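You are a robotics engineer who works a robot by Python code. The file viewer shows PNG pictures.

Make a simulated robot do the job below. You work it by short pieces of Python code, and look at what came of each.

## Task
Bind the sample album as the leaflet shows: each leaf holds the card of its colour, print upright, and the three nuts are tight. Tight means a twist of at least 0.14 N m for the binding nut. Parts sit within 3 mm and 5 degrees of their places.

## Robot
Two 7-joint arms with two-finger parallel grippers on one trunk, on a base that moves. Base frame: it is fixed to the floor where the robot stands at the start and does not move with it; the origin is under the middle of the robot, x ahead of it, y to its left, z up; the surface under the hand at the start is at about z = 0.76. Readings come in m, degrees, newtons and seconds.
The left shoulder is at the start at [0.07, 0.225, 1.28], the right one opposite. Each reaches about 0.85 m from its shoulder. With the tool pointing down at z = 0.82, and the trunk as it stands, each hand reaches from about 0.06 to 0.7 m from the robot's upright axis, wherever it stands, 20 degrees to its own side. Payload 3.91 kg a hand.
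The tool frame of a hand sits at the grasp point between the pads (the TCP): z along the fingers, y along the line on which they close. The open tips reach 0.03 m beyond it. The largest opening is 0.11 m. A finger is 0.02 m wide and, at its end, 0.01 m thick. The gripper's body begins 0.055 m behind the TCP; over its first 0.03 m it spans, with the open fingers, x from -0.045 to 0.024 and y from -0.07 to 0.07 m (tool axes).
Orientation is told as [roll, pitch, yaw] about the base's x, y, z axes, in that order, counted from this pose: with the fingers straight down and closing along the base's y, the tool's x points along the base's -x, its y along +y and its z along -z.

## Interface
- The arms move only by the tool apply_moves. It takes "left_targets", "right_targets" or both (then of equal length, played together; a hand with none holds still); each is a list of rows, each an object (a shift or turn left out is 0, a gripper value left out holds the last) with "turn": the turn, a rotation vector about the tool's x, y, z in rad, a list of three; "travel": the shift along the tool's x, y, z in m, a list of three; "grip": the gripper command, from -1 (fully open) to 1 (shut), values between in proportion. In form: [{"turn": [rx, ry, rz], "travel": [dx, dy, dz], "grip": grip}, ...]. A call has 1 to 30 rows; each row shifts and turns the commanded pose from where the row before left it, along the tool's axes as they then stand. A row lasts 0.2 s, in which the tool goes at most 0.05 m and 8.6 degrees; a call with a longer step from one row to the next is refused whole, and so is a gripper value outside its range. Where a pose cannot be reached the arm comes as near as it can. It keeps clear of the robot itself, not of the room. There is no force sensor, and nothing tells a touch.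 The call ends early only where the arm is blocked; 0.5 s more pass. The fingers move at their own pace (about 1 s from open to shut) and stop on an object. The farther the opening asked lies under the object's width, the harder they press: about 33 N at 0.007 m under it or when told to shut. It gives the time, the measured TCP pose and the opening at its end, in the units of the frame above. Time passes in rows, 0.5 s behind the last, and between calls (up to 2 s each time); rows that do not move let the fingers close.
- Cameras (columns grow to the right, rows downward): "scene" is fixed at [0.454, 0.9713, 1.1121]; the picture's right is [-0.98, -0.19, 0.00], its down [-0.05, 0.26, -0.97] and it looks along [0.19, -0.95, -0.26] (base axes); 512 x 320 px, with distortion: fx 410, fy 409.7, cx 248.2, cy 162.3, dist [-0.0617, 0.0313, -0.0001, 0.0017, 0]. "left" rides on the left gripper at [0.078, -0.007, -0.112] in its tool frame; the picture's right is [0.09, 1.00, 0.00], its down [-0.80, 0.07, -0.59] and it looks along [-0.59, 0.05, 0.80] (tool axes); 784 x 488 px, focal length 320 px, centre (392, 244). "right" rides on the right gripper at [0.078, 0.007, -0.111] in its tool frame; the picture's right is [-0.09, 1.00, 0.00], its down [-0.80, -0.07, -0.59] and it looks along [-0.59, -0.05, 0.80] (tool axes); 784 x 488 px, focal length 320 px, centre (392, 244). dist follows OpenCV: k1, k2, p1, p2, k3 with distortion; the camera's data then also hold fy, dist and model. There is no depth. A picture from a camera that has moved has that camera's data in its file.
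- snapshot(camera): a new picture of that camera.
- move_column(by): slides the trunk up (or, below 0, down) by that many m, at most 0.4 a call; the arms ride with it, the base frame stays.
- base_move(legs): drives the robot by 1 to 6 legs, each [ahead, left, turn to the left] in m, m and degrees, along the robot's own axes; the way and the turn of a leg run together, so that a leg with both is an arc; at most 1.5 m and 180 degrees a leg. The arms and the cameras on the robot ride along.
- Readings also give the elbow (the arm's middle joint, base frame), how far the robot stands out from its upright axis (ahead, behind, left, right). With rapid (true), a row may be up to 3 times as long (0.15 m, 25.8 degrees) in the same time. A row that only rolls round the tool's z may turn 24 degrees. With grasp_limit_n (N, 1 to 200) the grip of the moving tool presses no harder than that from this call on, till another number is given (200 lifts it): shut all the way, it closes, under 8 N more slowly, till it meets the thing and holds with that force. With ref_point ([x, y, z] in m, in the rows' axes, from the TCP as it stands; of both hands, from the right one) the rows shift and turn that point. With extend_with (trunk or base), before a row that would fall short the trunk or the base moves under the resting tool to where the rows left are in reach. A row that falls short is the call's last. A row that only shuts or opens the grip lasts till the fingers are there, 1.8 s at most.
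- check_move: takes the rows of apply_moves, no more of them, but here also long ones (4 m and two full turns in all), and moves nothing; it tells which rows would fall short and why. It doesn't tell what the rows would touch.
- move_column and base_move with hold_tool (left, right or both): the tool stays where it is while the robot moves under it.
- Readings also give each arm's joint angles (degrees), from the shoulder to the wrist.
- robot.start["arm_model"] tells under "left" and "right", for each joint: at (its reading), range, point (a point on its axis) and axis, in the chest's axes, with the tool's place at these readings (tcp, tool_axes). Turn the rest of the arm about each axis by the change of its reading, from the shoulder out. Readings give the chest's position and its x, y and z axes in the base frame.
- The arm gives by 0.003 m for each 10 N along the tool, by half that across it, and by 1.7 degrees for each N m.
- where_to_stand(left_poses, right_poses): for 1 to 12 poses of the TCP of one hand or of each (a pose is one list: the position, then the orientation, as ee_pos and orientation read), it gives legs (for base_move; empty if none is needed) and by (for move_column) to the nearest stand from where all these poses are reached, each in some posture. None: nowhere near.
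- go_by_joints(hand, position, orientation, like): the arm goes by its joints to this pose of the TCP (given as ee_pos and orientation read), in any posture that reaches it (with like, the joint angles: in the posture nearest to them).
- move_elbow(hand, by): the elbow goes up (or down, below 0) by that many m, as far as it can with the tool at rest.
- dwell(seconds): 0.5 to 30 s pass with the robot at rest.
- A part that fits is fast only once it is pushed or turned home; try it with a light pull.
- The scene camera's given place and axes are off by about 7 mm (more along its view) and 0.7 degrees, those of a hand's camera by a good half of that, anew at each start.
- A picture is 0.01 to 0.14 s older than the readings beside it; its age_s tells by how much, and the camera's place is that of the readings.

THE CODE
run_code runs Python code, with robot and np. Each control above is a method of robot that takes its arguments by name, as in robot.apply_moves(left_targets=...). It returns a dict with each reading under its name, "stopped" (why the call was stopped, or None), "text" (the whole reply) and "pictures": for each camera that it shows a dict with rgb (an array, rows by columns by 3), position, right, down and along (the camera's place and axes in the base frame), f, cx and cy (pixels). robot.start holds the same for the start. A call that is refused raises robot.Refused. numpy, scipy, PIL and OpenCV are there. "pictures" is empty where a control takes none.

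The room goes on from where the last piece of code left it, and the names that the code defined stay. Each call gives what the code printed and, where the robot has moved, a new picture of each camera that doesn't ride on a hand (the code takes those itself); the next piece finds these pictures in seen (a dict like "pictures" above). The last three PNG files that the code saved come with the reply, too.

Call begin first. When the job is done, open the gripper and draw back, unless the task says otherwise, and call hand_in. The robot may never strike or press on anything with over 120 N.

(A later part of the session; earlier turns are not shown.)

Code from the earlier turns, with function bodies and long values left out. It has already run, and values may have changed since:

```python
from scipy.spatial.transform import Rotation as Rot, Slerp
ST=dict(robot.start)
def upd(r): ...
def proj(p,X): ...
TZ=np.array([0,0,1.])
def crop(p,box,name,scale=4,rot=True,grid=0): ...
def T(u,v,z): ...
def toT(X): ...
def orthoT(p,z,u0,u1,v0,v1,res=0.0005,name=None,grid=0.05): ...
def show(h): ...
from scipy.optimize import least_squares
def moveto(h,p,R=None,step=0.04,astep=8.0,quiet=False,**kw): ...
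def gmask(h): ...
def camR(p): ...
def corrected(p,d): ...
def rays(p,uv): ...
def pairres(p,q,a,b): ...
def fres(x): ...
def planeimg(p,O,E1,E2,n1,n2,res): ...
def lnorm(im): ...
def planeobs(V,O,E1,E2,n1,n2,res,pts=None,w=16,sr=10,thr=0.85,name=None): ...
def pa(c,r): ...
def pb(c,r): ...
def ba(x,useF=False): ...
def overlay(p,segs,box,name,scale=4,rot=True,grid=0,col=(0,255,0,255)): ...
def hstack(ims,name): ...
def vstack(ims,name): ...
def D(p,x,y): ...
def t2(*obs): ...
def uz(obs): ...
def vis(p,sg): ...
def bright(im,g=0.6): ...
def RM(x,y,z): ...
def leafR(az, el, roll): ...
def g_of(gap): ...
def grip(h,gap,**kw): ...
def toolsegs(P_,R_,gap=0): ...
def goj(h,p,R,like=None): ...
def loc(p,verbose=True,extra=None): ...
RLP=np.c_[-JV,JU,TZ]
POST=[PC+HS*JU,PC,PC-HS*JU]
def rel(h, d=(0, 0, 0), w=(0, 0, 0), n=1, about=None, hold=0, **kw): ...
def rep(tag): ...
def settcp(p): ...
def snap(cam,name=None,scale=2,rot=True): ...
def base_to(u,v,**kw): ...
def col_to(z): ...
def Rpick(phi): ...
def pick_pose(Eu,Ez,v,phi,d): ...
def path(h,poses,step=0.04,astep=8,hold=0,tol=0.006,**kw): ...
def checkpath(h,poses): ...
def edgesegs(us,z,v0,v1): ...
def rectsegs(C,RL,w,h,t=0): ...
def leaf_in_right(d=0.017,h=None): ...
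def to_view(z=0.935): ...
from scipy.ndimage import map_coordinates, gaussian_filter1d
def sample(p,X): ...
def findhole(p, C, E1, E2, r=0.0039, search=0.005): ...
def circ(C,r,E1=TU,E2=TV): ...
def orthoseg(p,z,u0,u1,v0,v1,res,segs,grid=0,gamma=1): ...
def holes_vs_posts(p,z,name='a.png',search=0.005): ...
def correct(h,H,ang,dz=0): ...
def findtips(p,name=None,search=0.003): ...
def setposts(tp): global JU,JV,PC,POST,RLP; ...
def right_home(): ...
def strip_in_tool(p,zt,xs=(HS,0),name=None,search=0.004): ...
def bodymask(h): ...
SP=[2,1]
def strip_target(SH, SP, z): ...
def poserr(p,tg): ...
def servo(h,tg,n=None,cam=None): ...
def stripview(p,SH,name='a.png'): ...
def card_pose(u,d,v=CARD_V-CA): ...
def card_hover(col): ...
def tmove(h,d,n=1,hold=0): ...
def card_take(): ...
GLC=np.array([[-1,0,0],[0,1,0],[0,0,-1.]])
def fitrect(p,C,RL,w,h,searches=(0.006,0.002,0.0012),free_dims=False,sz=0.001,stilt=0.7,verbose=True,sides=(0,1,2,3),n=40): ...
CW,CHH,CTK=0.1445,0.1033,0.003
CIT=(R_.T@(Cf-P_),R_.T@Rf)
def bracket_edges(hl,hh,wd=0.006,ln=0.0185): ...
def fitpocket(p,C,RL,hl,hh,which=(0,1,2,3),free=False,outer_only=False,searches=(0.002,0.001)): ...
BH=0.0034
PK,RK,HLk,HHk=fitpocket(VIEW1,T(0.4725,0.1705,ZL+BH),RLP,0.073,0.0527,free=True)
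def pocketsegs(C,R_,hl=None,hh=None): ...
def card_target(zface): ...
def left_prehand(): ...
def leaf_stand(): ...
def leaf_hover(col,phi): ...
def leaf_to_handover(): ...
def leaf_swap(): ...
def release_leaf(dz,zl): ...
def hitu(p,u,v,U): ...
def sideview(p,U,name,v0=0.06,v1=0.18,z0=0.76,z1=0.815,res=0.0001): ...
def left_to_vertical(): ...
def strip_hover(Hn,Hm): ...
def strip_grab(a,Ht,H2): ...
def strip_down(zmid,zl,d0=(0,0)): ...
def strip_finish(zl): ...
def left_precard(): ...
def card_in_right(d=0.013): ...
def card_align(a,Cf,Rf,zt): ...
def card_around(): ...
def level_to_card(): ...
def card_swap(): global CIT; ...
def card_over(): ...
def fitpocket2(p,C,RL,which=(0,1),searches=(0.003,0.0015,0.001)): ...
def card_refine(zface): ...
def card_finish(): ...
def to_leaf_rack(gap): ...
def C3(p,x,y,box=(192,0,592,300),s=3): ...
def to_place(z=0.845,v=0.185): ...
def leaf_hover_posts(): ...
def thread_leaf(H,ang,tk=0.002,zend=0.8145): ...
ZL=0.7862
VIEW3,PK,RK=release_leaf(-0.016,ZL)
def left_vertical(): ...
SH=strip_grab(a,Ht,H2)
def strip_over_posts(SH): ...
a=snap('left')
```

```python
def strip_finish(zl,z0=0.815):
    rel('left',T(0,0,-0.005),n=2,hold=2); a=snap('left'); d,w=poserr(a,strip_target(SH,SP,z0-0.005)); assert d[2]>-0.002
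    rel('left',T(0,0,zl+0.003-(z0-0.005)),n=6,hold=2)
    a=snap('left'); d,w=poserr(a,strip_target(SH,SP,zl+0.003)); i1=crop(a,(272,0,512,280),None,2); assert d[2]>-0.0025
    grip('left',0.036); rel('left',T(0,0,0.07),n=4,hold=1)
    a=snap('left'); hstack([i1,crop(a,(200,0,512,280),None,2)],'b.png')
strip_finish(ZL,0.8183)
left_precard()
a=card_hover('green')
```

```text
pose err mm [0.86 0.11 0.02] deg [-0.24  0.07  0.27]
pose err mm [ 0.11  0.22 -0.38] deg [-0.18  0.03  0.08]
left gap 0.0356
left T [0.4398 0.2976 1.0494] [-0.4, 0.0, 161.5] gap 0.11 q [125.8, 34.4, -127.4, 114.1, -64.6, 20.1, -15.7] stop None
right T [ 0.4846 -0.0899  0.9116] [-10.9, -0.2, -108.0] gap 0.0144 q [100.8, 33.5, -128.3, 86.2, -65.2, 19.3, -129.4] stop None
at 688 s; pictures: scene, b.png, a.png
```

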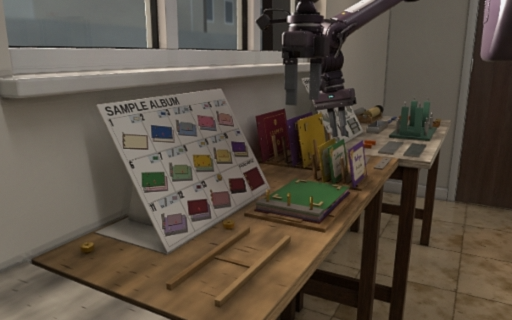

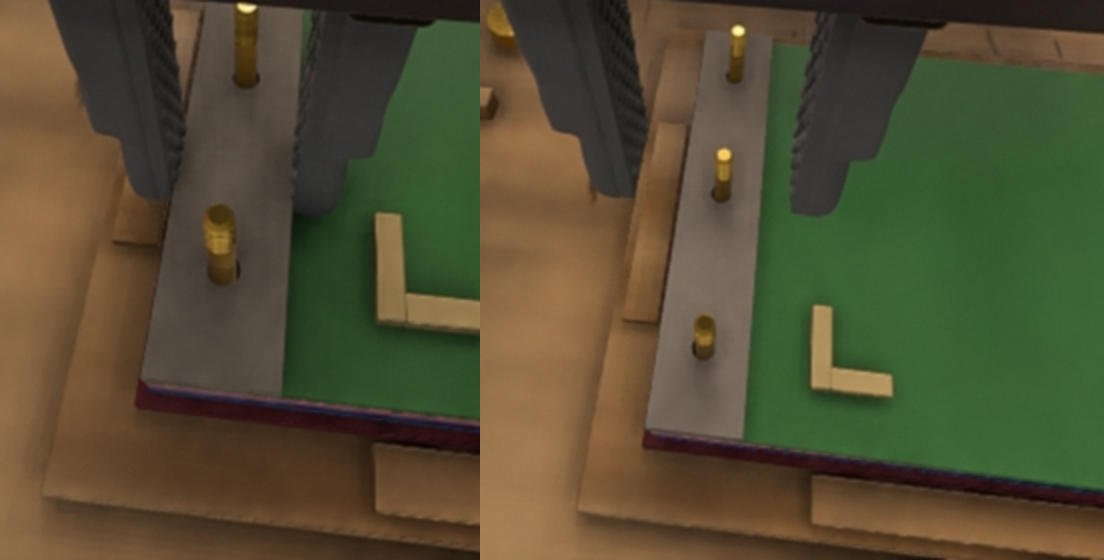

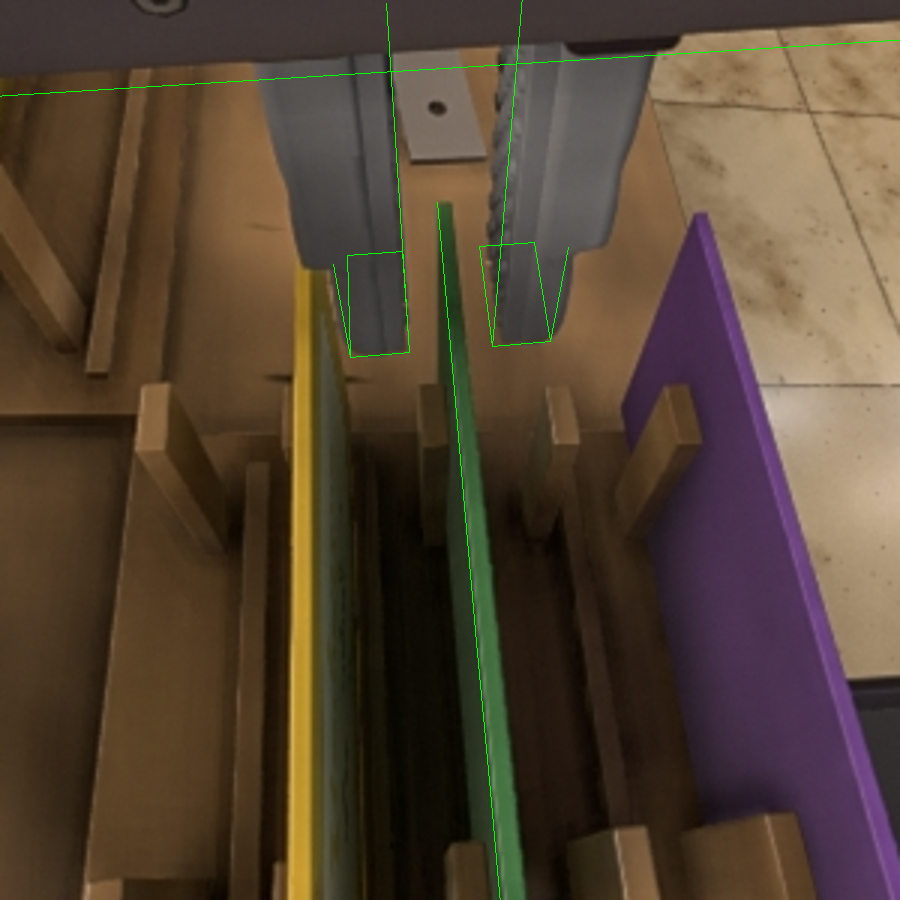

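```python
rel('right',T(-0.0018,0,0))
def card_around():
    C,RL=card_in_right()
    path('left',[(C+RL[:,2]*0.085,RL@GLC)],hold=2)
    a=snap('left'); Cf,Rf,_,_=fitrect(a,C+RL[:,2]*CTK/2,RL,CW,CHH,sz=0.0015)
    i0=overlay(a,rectsegs(Cf,Rf,CW,CHH),(242,0,542,300),None,2)
    i0.save('a.png'); assert np.linalg.norm(Cf-C)<0.007
    a,Cf,Rf=card_align(a,Cf,Rf,0.038); P_,R_=a['tcp']
    if abs((Cf-P_)@R_[:,1])>0.0015: a,Cf,Rf=card_align(a,Cf,Rf,0.036); P_,R_=a['tcp']
    assert abs((Cf-P_)@R_[:,1])<0.002
    a,Cf,Rf=card_align(a,Cf,Rf,0.0247)
    b=snap('right')
    hstack([i0,overlay(a,rectsegs(Cf,Rf,CW,CHH)+toolsegs(*a['tcp'],0.11),(222,0,562,300),None,2),bright(crop(b,(342,30,442,230),None,3))],'a.png')
    return a,Cf,Rf
card_take(); assert ST['right_finger_gap']>0.001
a,Cf,Rf=card_around()
```

```text
right T [ 0.4785 -0.0898  0.8847] [-10.9, -0.2, -108.0] gap 0.0144 q [96.8, 34.3, -126.4, 85.8, -64.8, 16.0, -129.8] stop None
right gap 0.002
right T [ 0.5024 -0.0898  1.0165] [-11.0, -0.1, -107.9] gap 0.0021 q [112.4, 33.7, -125.7, 87.0, -75.8, 27.7, -132.1] stop None
right T [ 0.4404 -0.0392  1.0301] [-0.1, 0.3, -108.3] gap 0.0021 q [115.7, 42.3, -118.8, 113.6, -72.2, 12.8, -111.2] stop None
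right T [0.4011 0.0833 0.9687] [-89.8, 0.1, 161.3] gap 0.0021 q [46.0, 59.7, -89.3, 101.9, -0.1, 47.2, -43.7] stop None
left T [0.4407 0.1528 1.0539] [0.2, 0.0, 161.7] gap 0.11 q [119.9, 11.5, -116.9, 102.2, -63.8, 24.2, -0.7] stop None
rect d mm [-5.06  2.19  1.86] deg [-0.51  0.64 -0.16] dims [0.1445 0.1033] inl 123 / 160
pose err mm [ 11.32  -2.52 -43.84] deg [ 0.55 -0.62 -0.53]
rect d mm [0.96 1.18 0.26] deg [ 0.17 -0.27  0.33] dims [0.1445 0.1033] inl 102 / 160
card in tool [-8.96  1.18 37.74]
pose err mm [ -0.68  -0.97 -13.09] deg [-0.17  0.27  0.33]
rect d mm [ 0.29  0.75 -0.16] deg [-0.02 -0.29  0.32] dims [0.1445 0.1033] inl 101 / 160
card in tool [-8.29  0.75 24.86]
at 705 s; pictures: scene, a.png
```

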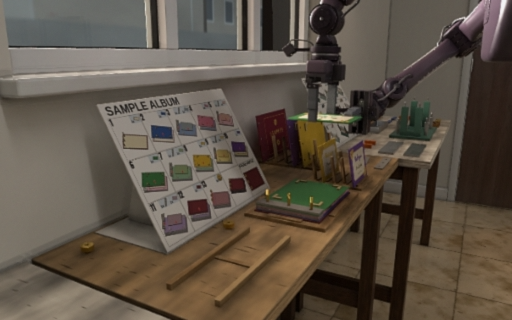

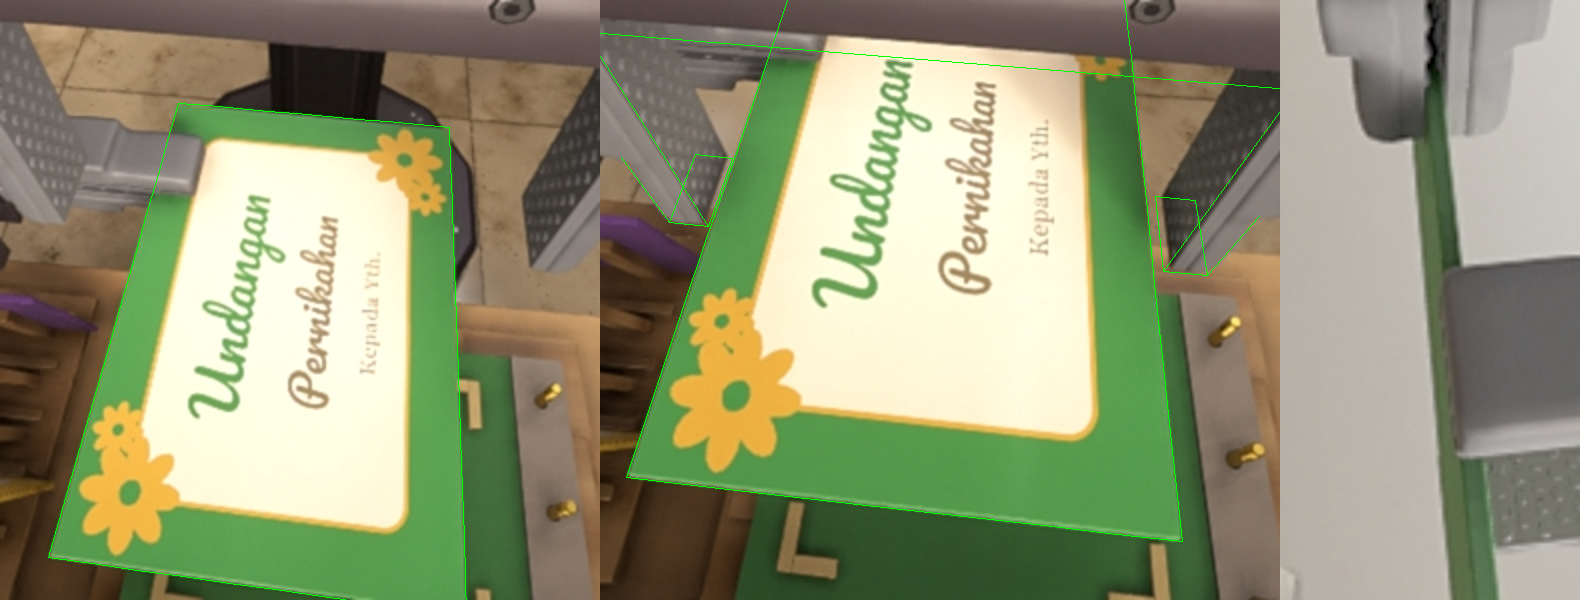

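```python
card_swap().save('a.png')
d,w=card_over()
```

```text
left gap 0.1035
right gap 0.0201
rect d mm [-0.32 -0.12 -0.42] deg [ 0.11  0.13 -0.  ] dims [0.1445 0.1033] inl 94 / 160
card in tool [-7.68 -0.12 25.22] 0.1035
right T [ 0.4019 -0.0785  1.0487] [-90.0, 0.0, 161.7] gap 0.0201 q [48.6, 82.8, -82.6, 104.2, -2.6, 68.4, -36.7] stop None
left T [0.473  0.1765 0.9255] [0.2, -0.2, -107.9] gap 0.1035 q [95.3, 14.4, -114.8, 89.3, -66.2, 5.1, 75.2] stop None
left T [0.4726 0.1758 0.8563] [0.0, -0.1, -108.5] gap 0.1035 q [87.5, 11.4, -118.4, 81.9, -60.8, 1.3, 71.2] stop None
loc n 18 res 0.062 d [ 0.42 -1.14 -0.64] [-0.04  0.02  0.01]
pose err mm [ -0.85   1.   -32.42] deg [0.03 0.24 0.59]
pocket d [ 2.05 -1.34  2.01] -0.76 inl 30 / 32
pose err mm [ 0.2  -4.31  2.01] deg [ 0.01 -0.38 -1.15]
at 717 s; pictures: scene, a.png, b.png
```

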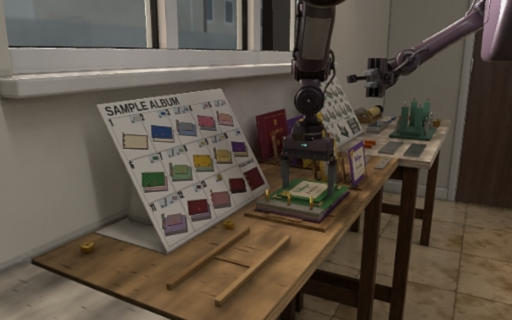

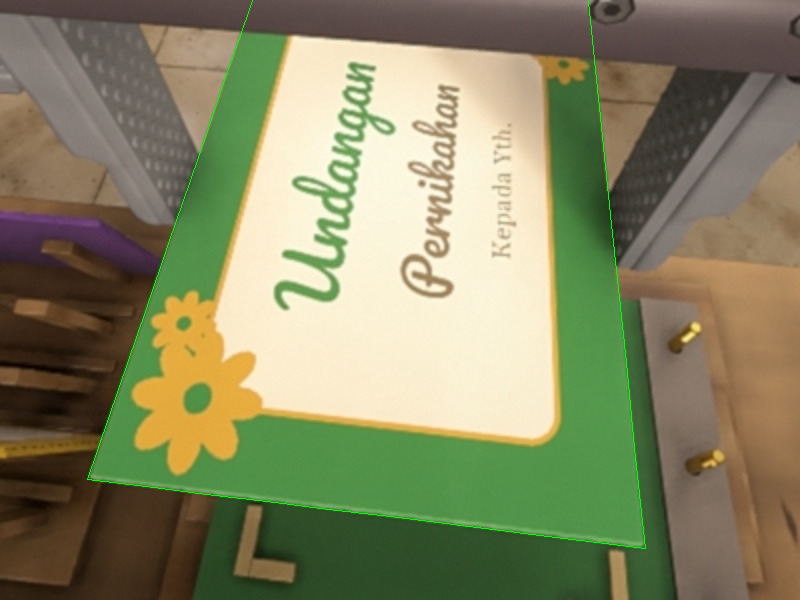

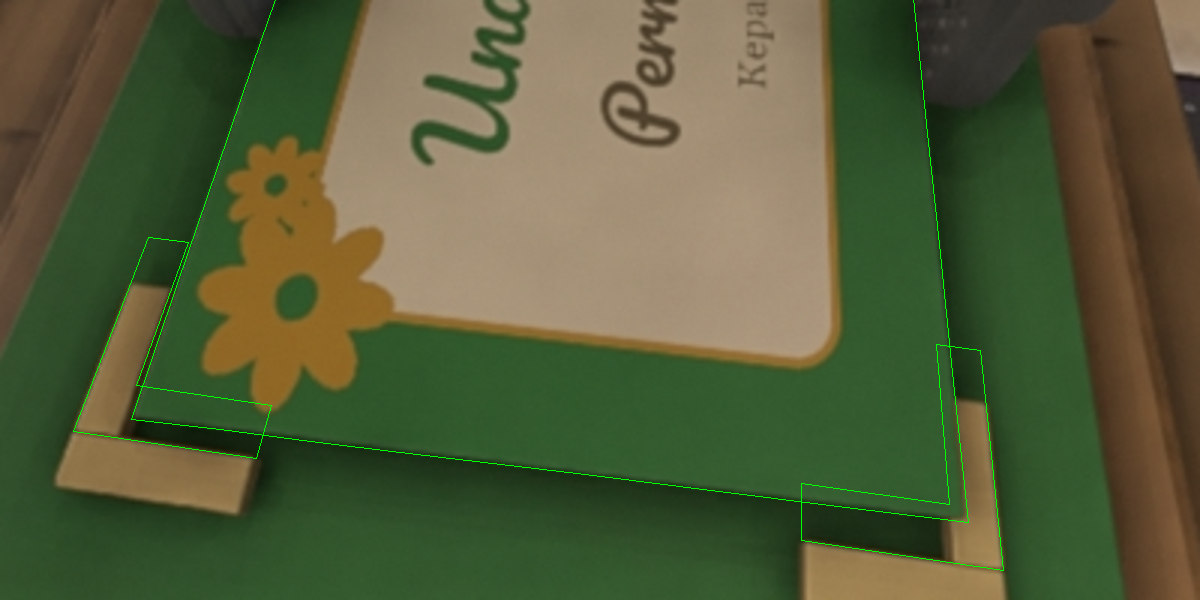

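```python
def pocket_coarse(p,C,RL):
    ins=[];out=[]
    for sb in(-1,1):
        for t in np.linspace(-0.005,0.017,10):
            for o in(0.003,0.005): ins+=[(-(HLk+o),sb*(HHk-t)),(-(HLk-t),sb*(HHk+o))]
            for o in(0.007,0.009): out+=[(-(HLk+o),sb*(HHk-t)),(-(HLk-t),sb*(HHk+o))]
            ins+=[(-(HLk+0.001),sb*(HHk-t))]
    ins=np.array(ins);out=np.array(out);best=(-1,0,0)
    for da in np.arange(-0.006,0.0061,0.0005):
        for db in np.arange(-0.004,0.0041,0.0005):
            ci=np.log(sample(p,C+(ins+[da,db])@RL[:,:2].T)+10);co=np.log(sample(p,C+(out+[da,db])@RL[:,:2].T)+10)
            sc=np.linalg.norm(ci.mean(0)-co.mean(0))/(0.05+np.linalg.norm(ci.std(0)))
            if sc>best[0]: best=(sc,da,db)
    return C+RL[:,:2]@np.array(best[1:])
def card_refine(zface):
    a=snap('left'); P_,R_=a['tcp']; C0_=pocket_coarse(a,PK+[0,0,0.001],RK); Cc,Rc=fitpocket2(a,C0_,RK,searches=(0.002,0.0012,0.001))
    Rt=Rc@CIT[1].T; tg=(np.r_[Cc[:2],zface+Cc[2]-PK[2]]-Rt@CIT[0],Rt); d,w=poserr(a,tg); print('pocket vs PK',np.round(toT(Cc-PK)*1000,2))
    im=overlay(a,pocketsegs(Cc,Rc)+rectsegs(P_+R_@CIT[0],R_@CIT[1],CW,CHH),(192,0,592,200),None,3)
    return d,w,im
d,w,im=card_refine(ZL+0.0115); im.save('a.png'); show('left')
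```

```text
pocket d [ 0.52 -0.05  1.03] -0.16 inl 23 / 32
pose err mm [0.88 1.23 2.03] deg [ 0.02 -0.38 -0.55]
pocket vs PK [-0.57  3.48  2.03]
left T [0.4716 0.1773 0.8227] [-0.4, -0.3, -107.6] gap 0.1035 q [84.9, 9.3, -121.6, 77.9, -57.1, 1.9, 71.2] stop None
at 717 s; pictures: a.png
```

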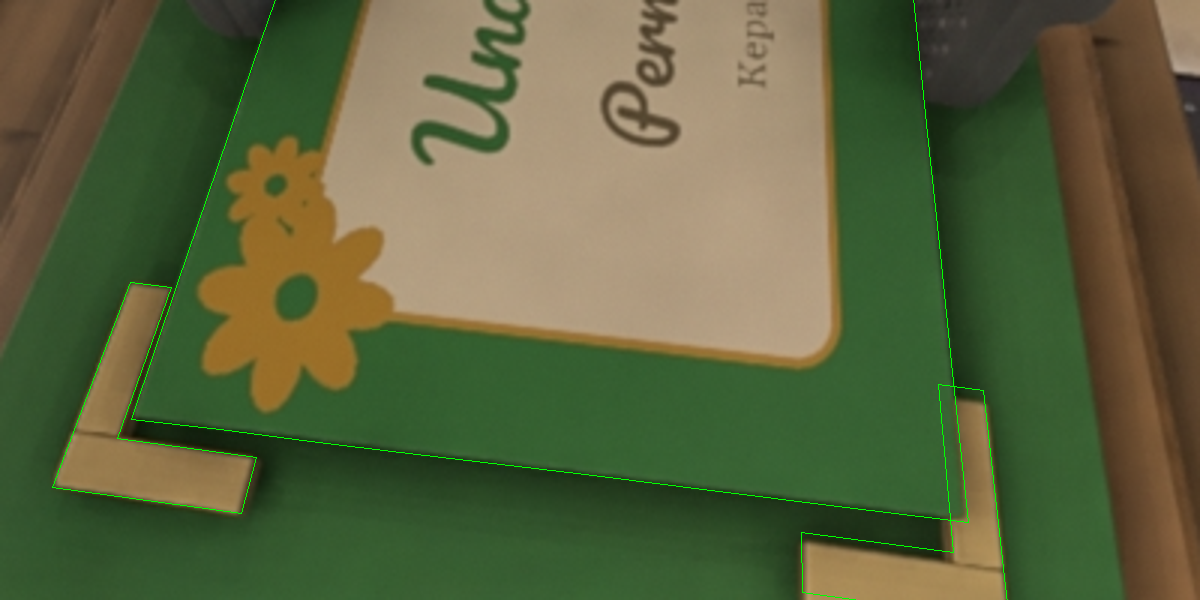

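```python
def fitpocket2(p,C,RL,which=(0,1),searches=(0.003,0.0015,0.001)):
    x=np.zeros(4); ab,nn,K=bracket_edges(HLk,HHk); m0=np.isin(K,which)&(((np.sign(ab)*nn).sum(1)>0)|((nn[:,0]!=0)&(abs(ab[:,1])<HHk-0.003))); ab=ab[m0];nn=nn[m0]
    def model(x): return C+RL@x[:3],RL@Rot.from_rotvec([0,0,x[3]]).as_matrix()
    for it,sr in enumerate(searches):
        Cc,Rc=model(x); X=Cc+ab@Rc[:,:2].T; N=nn@Rc[:,:2].T; ts=np.arange(-sr-0.001,sr+0.001,0.0001)
        pr=np.sqrt(sample(p,X[:,None]+ts[None,:,None]*N[:,None])); gr=gaussian_filter1d(pr,3,axis=1,order=1); g=np.linalg.norm(gr,axis=-1)*(gr.sum(-1)<0); g[:,:8]=0;g[:,-8:]=0
        k=g.argmax(1); Xe=X+ts[k][:,None]*N; uv=proj(p,Xe); m=(k>8)&(k<len(ts)-9)&(g.max(1)>0.04)&(uv[:,1]>2); dd=Xe-p['position']
        def f(x):
            Cc,Rc=model(x); t=((Cc-p['position'])@Rc[:,2])/(dd@Rc[:,2]); Y=(p['position']+dd*t[:,None]-Cc)@Rc[:,:2]
            r=((Y-ab)*nn).sum(1)[m]/(0.001 if it==0 else 0.0003); return np.r_[r/np.sqrt(1+r*r/4),x[2]/0.002,x[3]/0.015]
        s=least_squares(f,x,x_scale=0.001); x=s.x
    Cc,Rc=model(x); print('pocket d',np.round(x[:3]*1000,2),round(np.degrees(x[3]),2),'inl',int((abs(s.fun[:m.sum()])<1.5).sum()),'/',len(ab)); return Cc,Rc
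d,w,im=card_refine(ZL+0.0115); im.save('a.png')
a=settcp(loc(snap('left'))); bright(crop(a,(0,0,784,300),None,2),0.7).save('b.png')
```

```text
pocket d [ 0.05 -0.78  1.05] -0.78 inl 33 / 42
pose err mm [0.24 1.7  2.05] deg [ 0.01 -0.38 -1.17]
pocket vs PK [-1.3   3.95  2.05]
loc: few points 6
at 717 s; pictures: a.png, b.png
```

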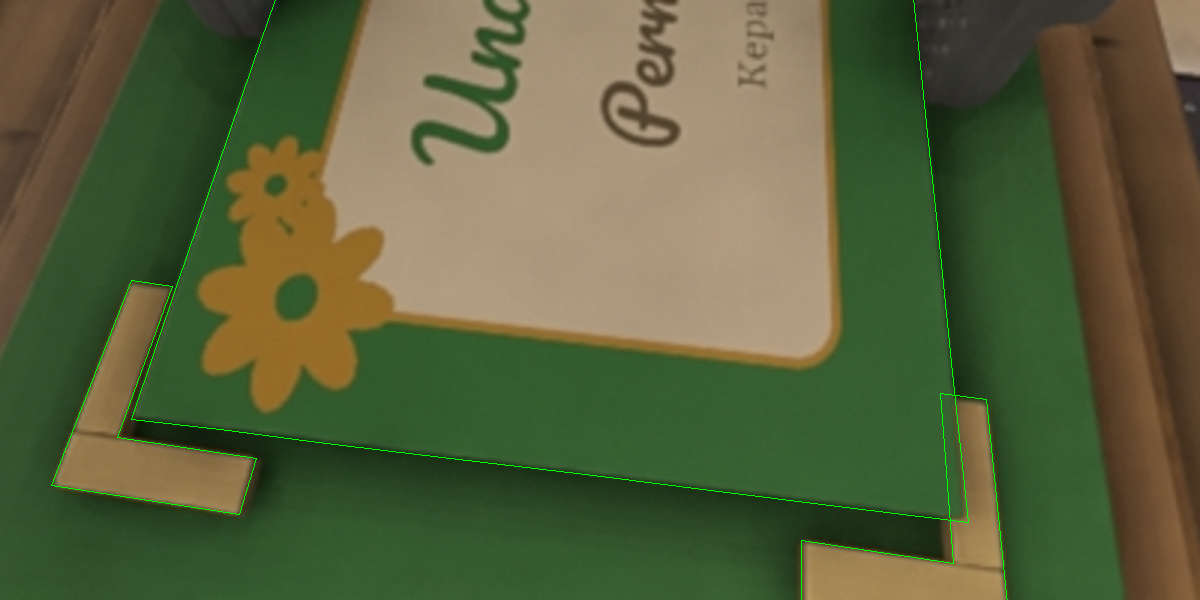

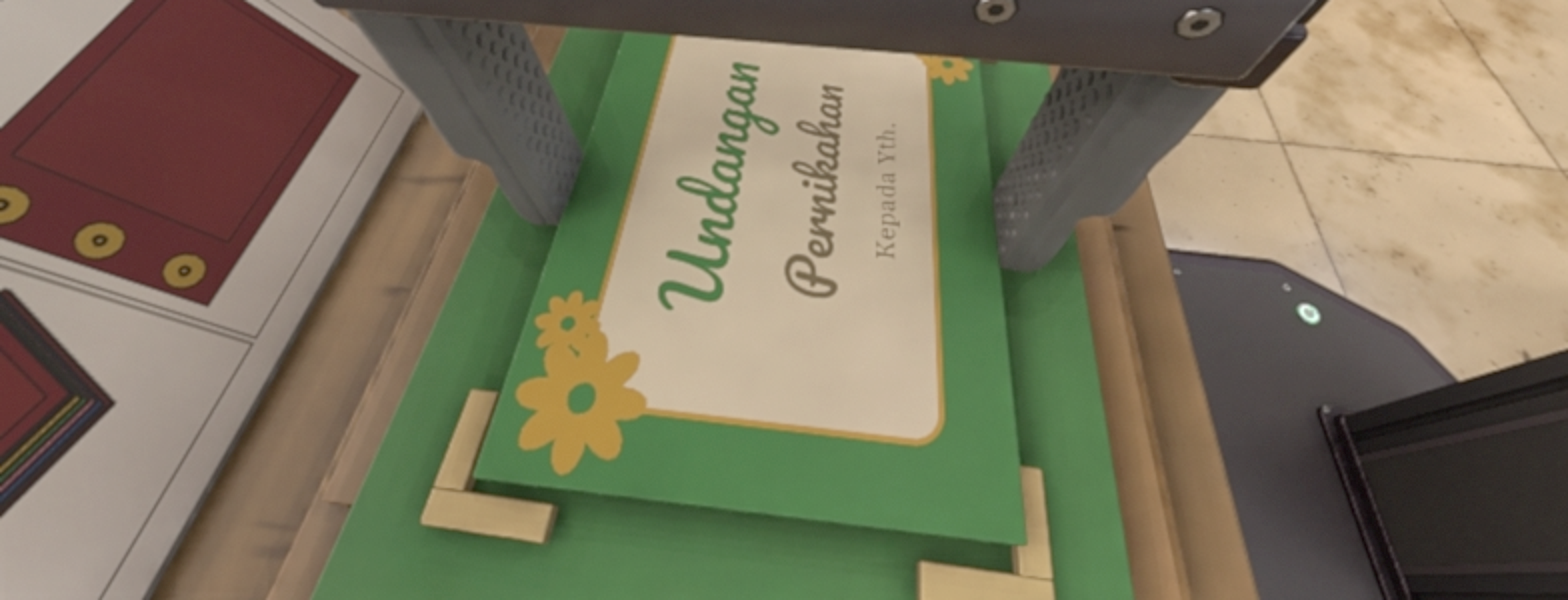

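```python
rel('left',d,w,n=3,hold=3)
d,w,im=card_refine(ZL+0.0115); im.save('c.png')
card_finish()
```

```text
pocket d [ 0.03 -0.93  1.05] -0.68 inl 38 / 42
pose err mm [ 0.11  0.26 -0.71] deg [0.11 0.15 0.36]
pocket vs PK [0.05 2.97 2.05]
pocket d [ 0.02 -0.94  1.02] -0.69 inl 38 / 42
pose err mm [ 0.11  0.27 -7.16] deg [0.11 0.15 0.35]
pocket vs PK [0.05 2.98 2.02]
pocket d [ 0.11 -1.2   0.67] -0.67 inl 38 / 42
pose err mm [-0.67 -0.17 -2.24] deg [-0.05  0.58 -0.18]
pocket vs PK [0.29 2.89 1.67]
Traceback (most recent call last):
  File "code109", line 4, in <module>
    card_finish()
    ~~~~~~~~~~~^^
  File "code91", line 6, in card_finish
    d,w,im=card_refine(zf); im.save('b.png'); assert np.abs(toT(d)[:2]).max()<0.001 and abs(d[2])<0.0018
                                                     ^^^^^^^^^^^^^^^^^^^^^^^^^^^^^^^^^^^^^^^^^^^^^^^^^^^
AssertionError
at 720 s; pictures: scene, c.png, b.png
```

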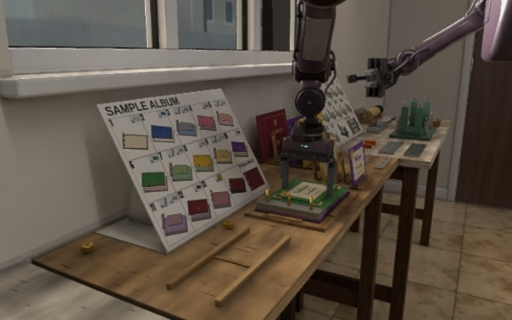

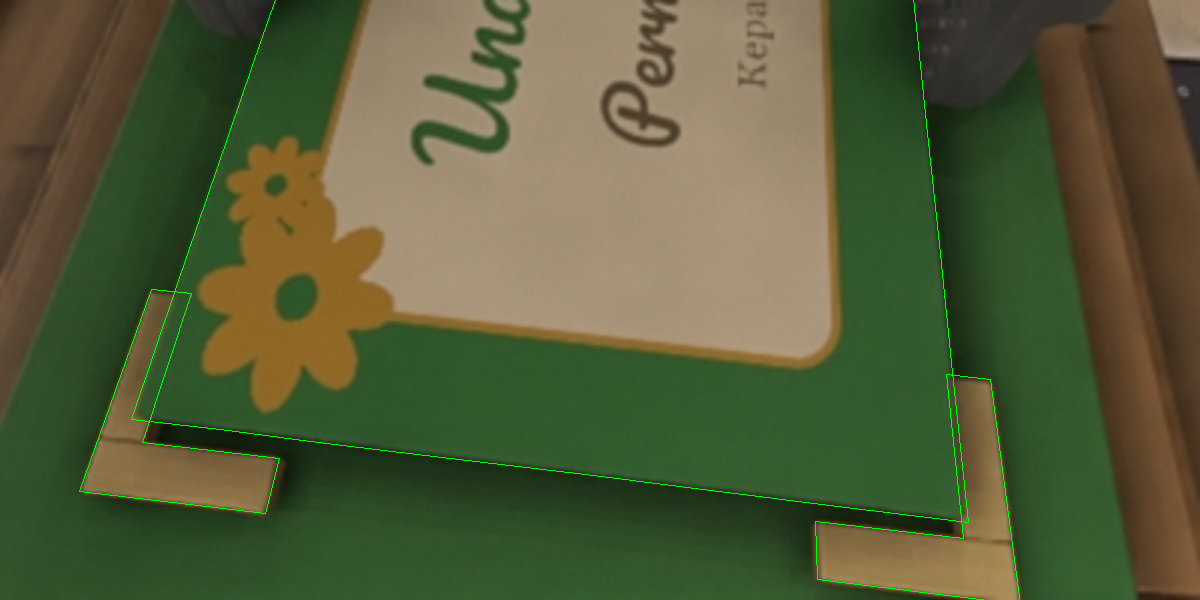

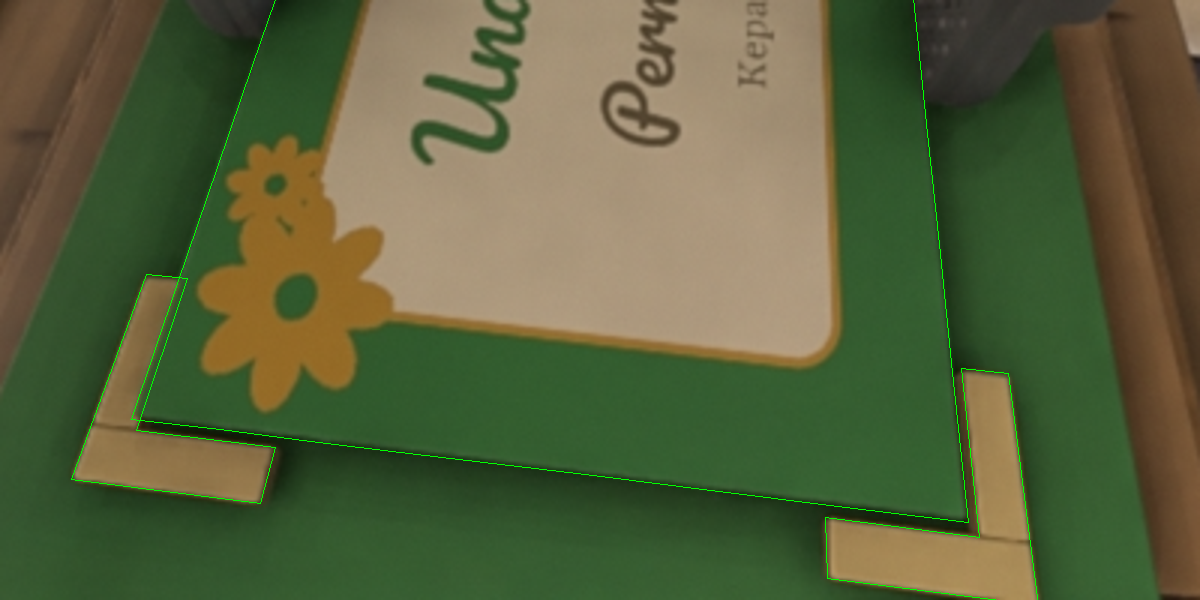

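```python
zf=ZL+0.0003+(0.030-CIT[0][2])
rel('left',T(0,0,0.004),n=1,hold=2)
d,w,im=card_refine(zf); im.save('c.png')
rel('left',T(-0.001,0,0),n=1,hold=2)
d,w,im=card_refine(zf); im.save('a.png')
```

```text
pocket d [-0.07 -1.01  0.91] -0.78 inl 40 / 42
pose err mm [-0.02 -0.58 -3.28] deg [-0.02  0.05 -0.15]
pocket vs PK [-0.02  2.57  1.91]
pocket d [-0.07 -1.16  0.77] -0.75 inl 41 / 42
pose err mm [ 0.78 -0.86 -3.82] deg [ 0.02  0.06 -0.16]
pocket vs PK [0.33 2.57 1.77]
at 722 s; pictures: scene, c.png, a.png
```

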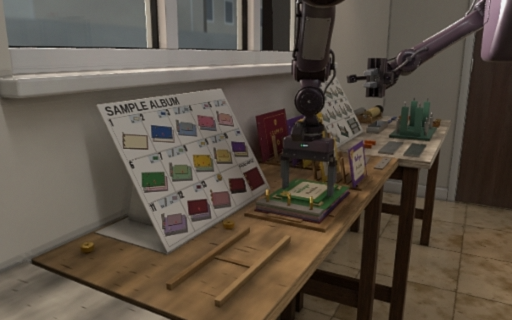

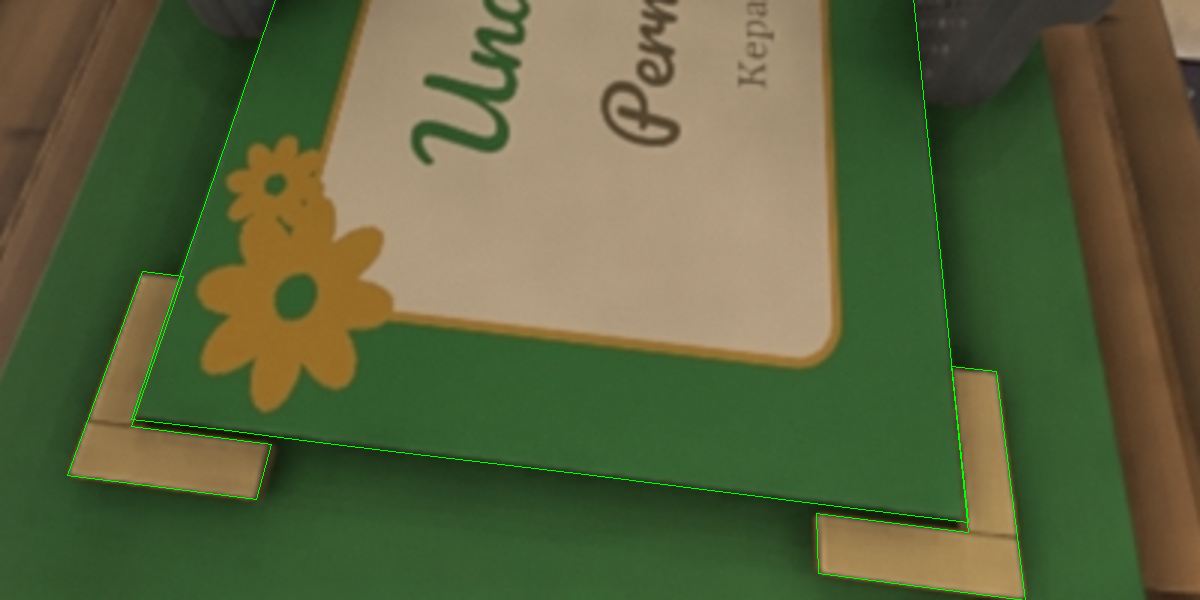

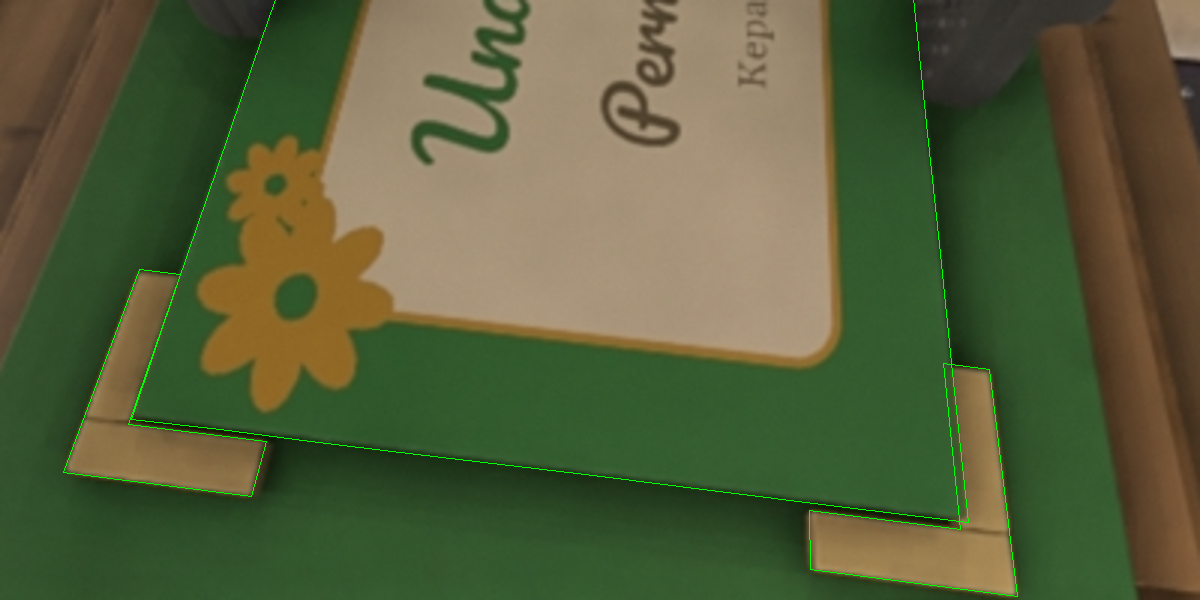

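```python
print(ZL,toT(PK),CIT[0]); show('left'); show('right')
zf=ZL+0.0003+(0.030-CIT[0][2]); print(zf)
d,w,im=card_refine(zf); im.save('b.png')
a=snap('left','a.png')
```

```text
0.7862 [0.47296365 0.16870928 0.7896    ] [-0.00767819 -0.00012464  0.02521999]
left T [0.4724 0.1794 0.8214] [-0.1, -0.1, -108.6] gap 0.1035 q [85.0, 9.8, -121.8, 78.7, -56.8, 1.2, 70.3] stop None
right T [ 0.4016 -0.0786  1.0484] [-90.1, 0.0, 161.7] gap 0.0201 q [51.2, 83.0, -85.6, 104.4, -1.5, 68.4, -36.0] stop None
0.7912800074471106
pocket d [-0.06 -1.14  0.77] -0.74 inl 41 / 42
pose err mm [ 0.79 -0.87 -3.82] deg [ 0.02  0.06 -0.15]
pocket vs PK [0.35 2.56 1.77]
at 722 s; pictures: b.png, a.png
```

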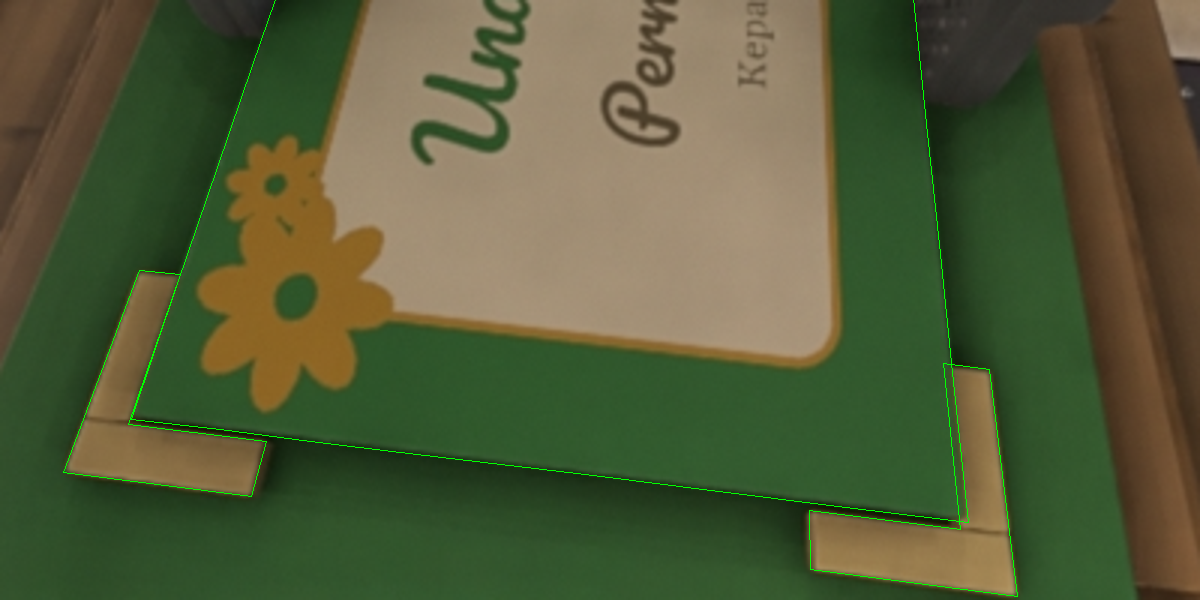

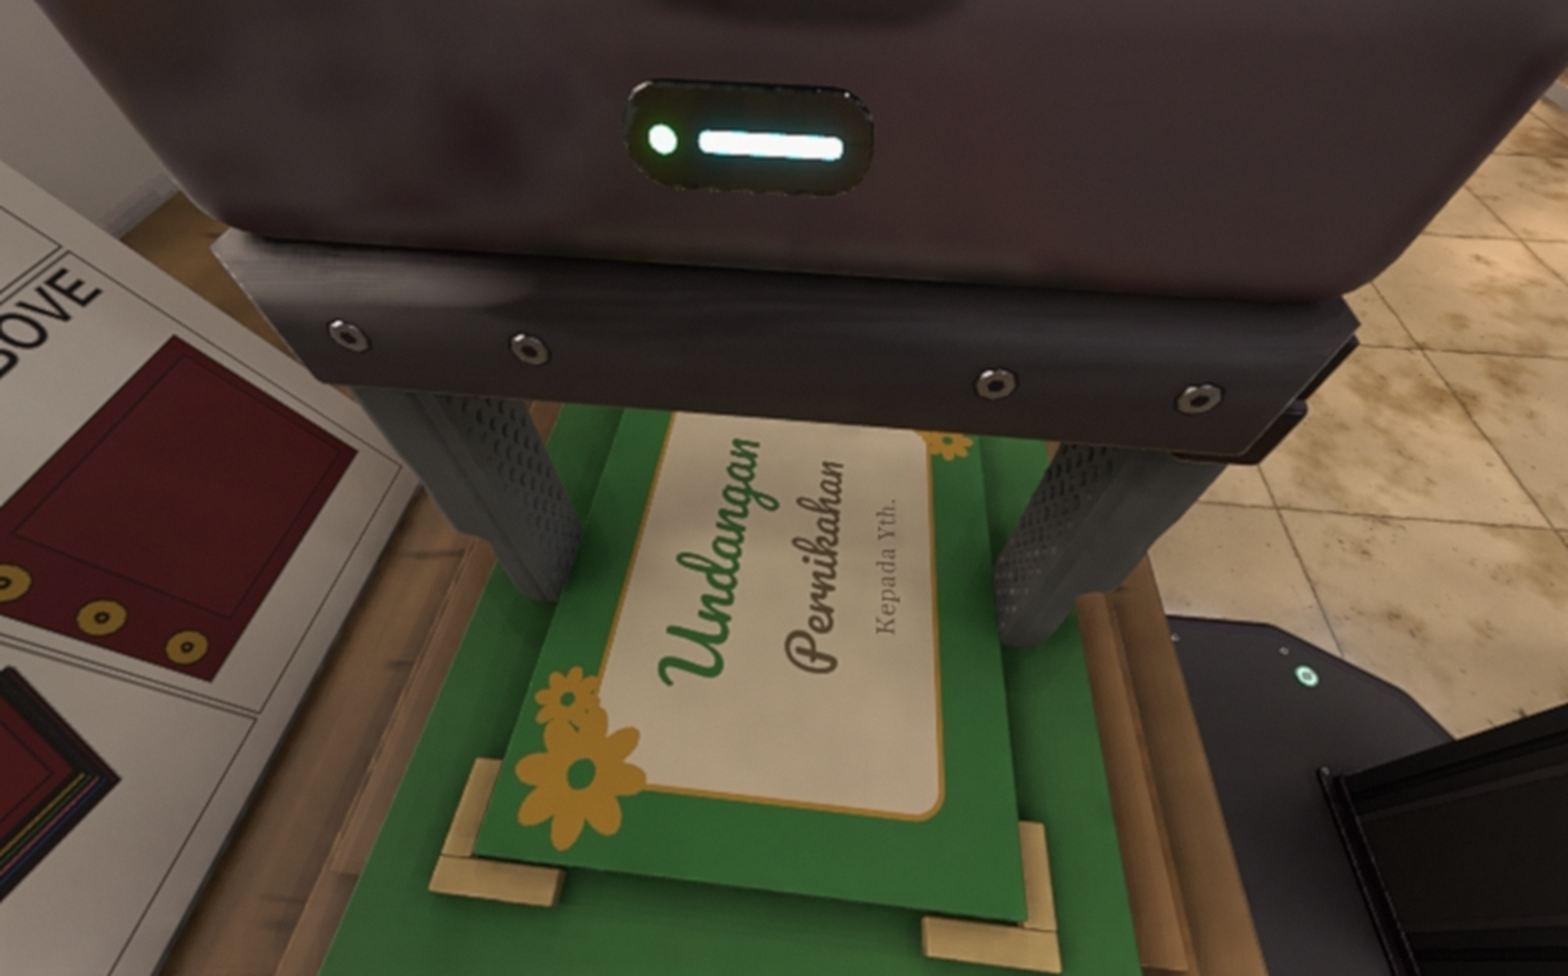

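```python
rel('left',T(0.0007,-0.0008,-0.003),TZ*np.radians(-0.15),n=3,hold=3); show('left')
d,w,im=card_refine(zf); im.save('b.png')
```

```text
left T [0.4728 0.1786 0.8192] [-0.1, -0.1, -108.6] gap 0.1035 q [84.6, 9.4, -121.9, 78.0, -56.6, 1.2, 70.1] stop None
pocket d [ 0.06 -1.12  0.56] -0.68 inl 38 / 42
pose err mm [ 0.27  0.01 -0.83] deg [-0.06  0.09 -0.12]
pocket vs PK [0.37 2.94 1.56]
at 723 s; pictures: scene, b.png
```

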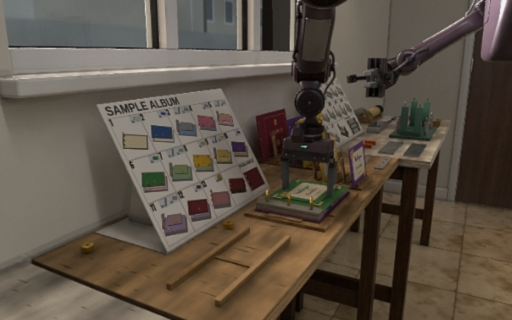

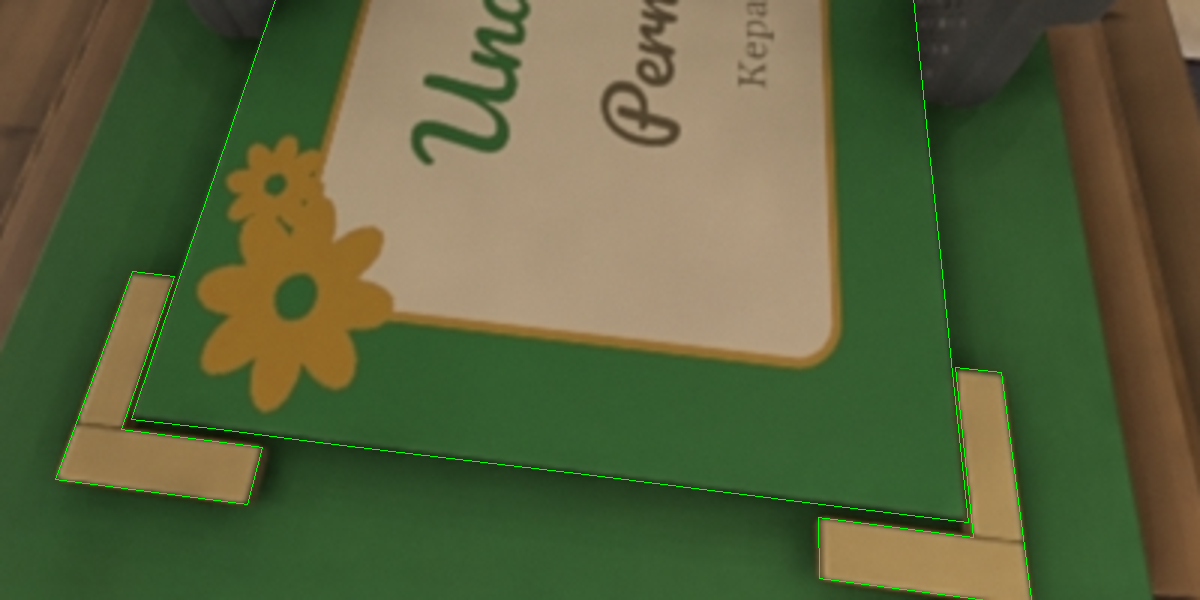

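```python
grip('left',0.11)
rel('left',T(0,0,0.02),n=3); rel('left',T(0.003,0.045,0.10),n=4,hold=3)
a=settcp(loc(snap('left'))); orthoT(a,ZL+0.003,0.38,0.57,0.06,0.32,0.0002,'a.png',0.02)
r_=fitpocket(a,T(0.4727,0.1704,ZL+BH),RLP,HLk,HHk,outer_only=True,searches=(0.003,0.0015,0.001))
```

```text
left gap 0.11
loc n 59 res 0.076 d [-0.34 -1.55 -0.05] [ 0.03 -0.   -0.05]
pocket [0.4729 0.1699 0.7896] yaw -0.47 half 0.0734 0.0532 inl 59
at 726 s; pictures: scene, a.png
```

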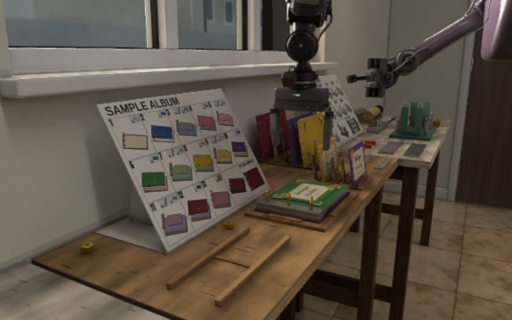

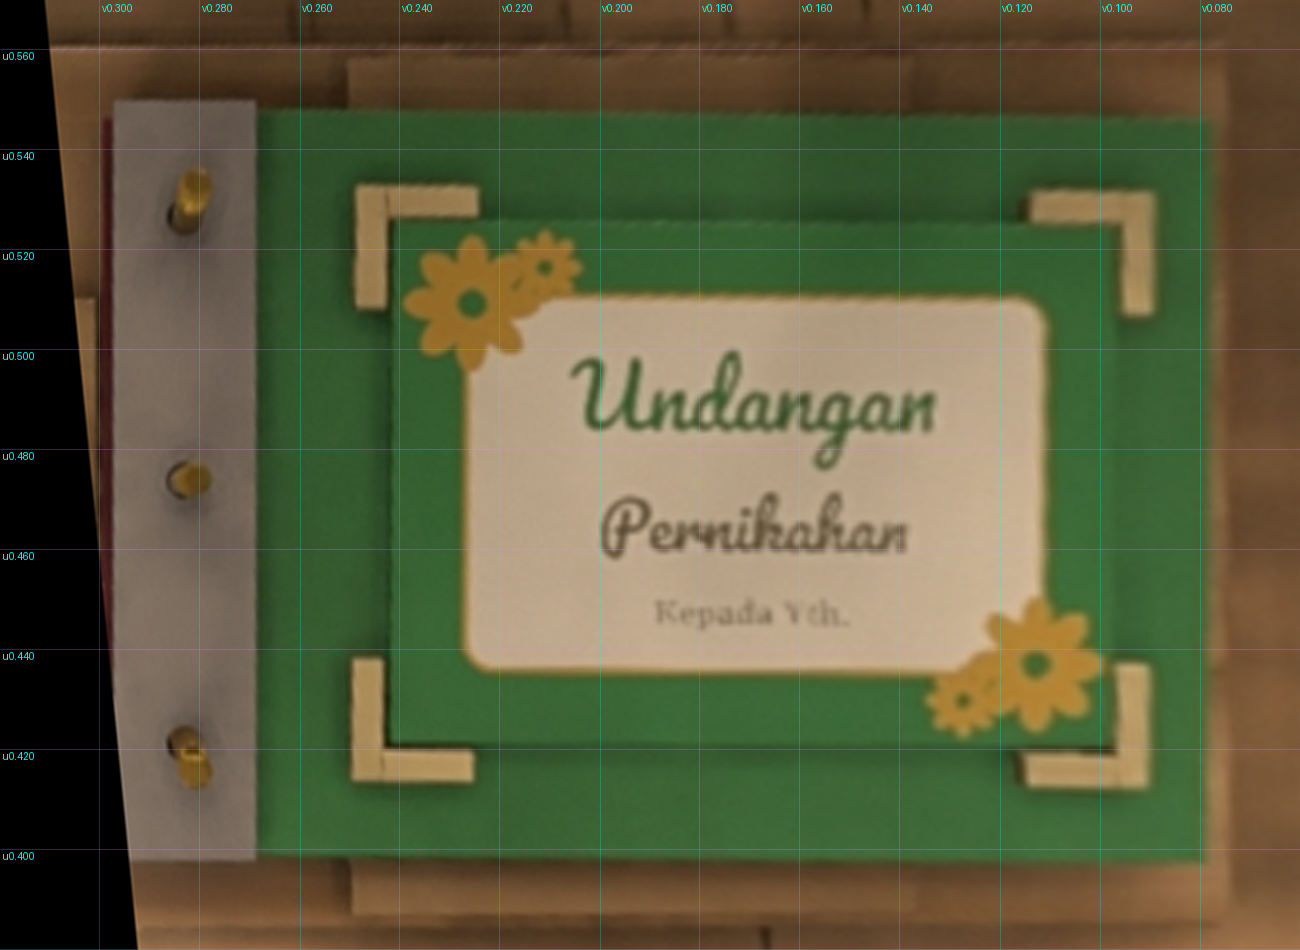

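```python
ims=[]
for (u,v) in [(0.526,0.243),(0.526,0.097),(0.420,0.243),(0.420,0.097)]:
    ims.append(orthoT(a,ZL+0.003,u-0.022,u+0.022,v-0.022,v+0.022,0.0001,None,0))
vstack([hstack(ims[:2],None),hstack(ims[2:],None)],'b.png')
```

```text
at 726 s; pictures: b.png
```

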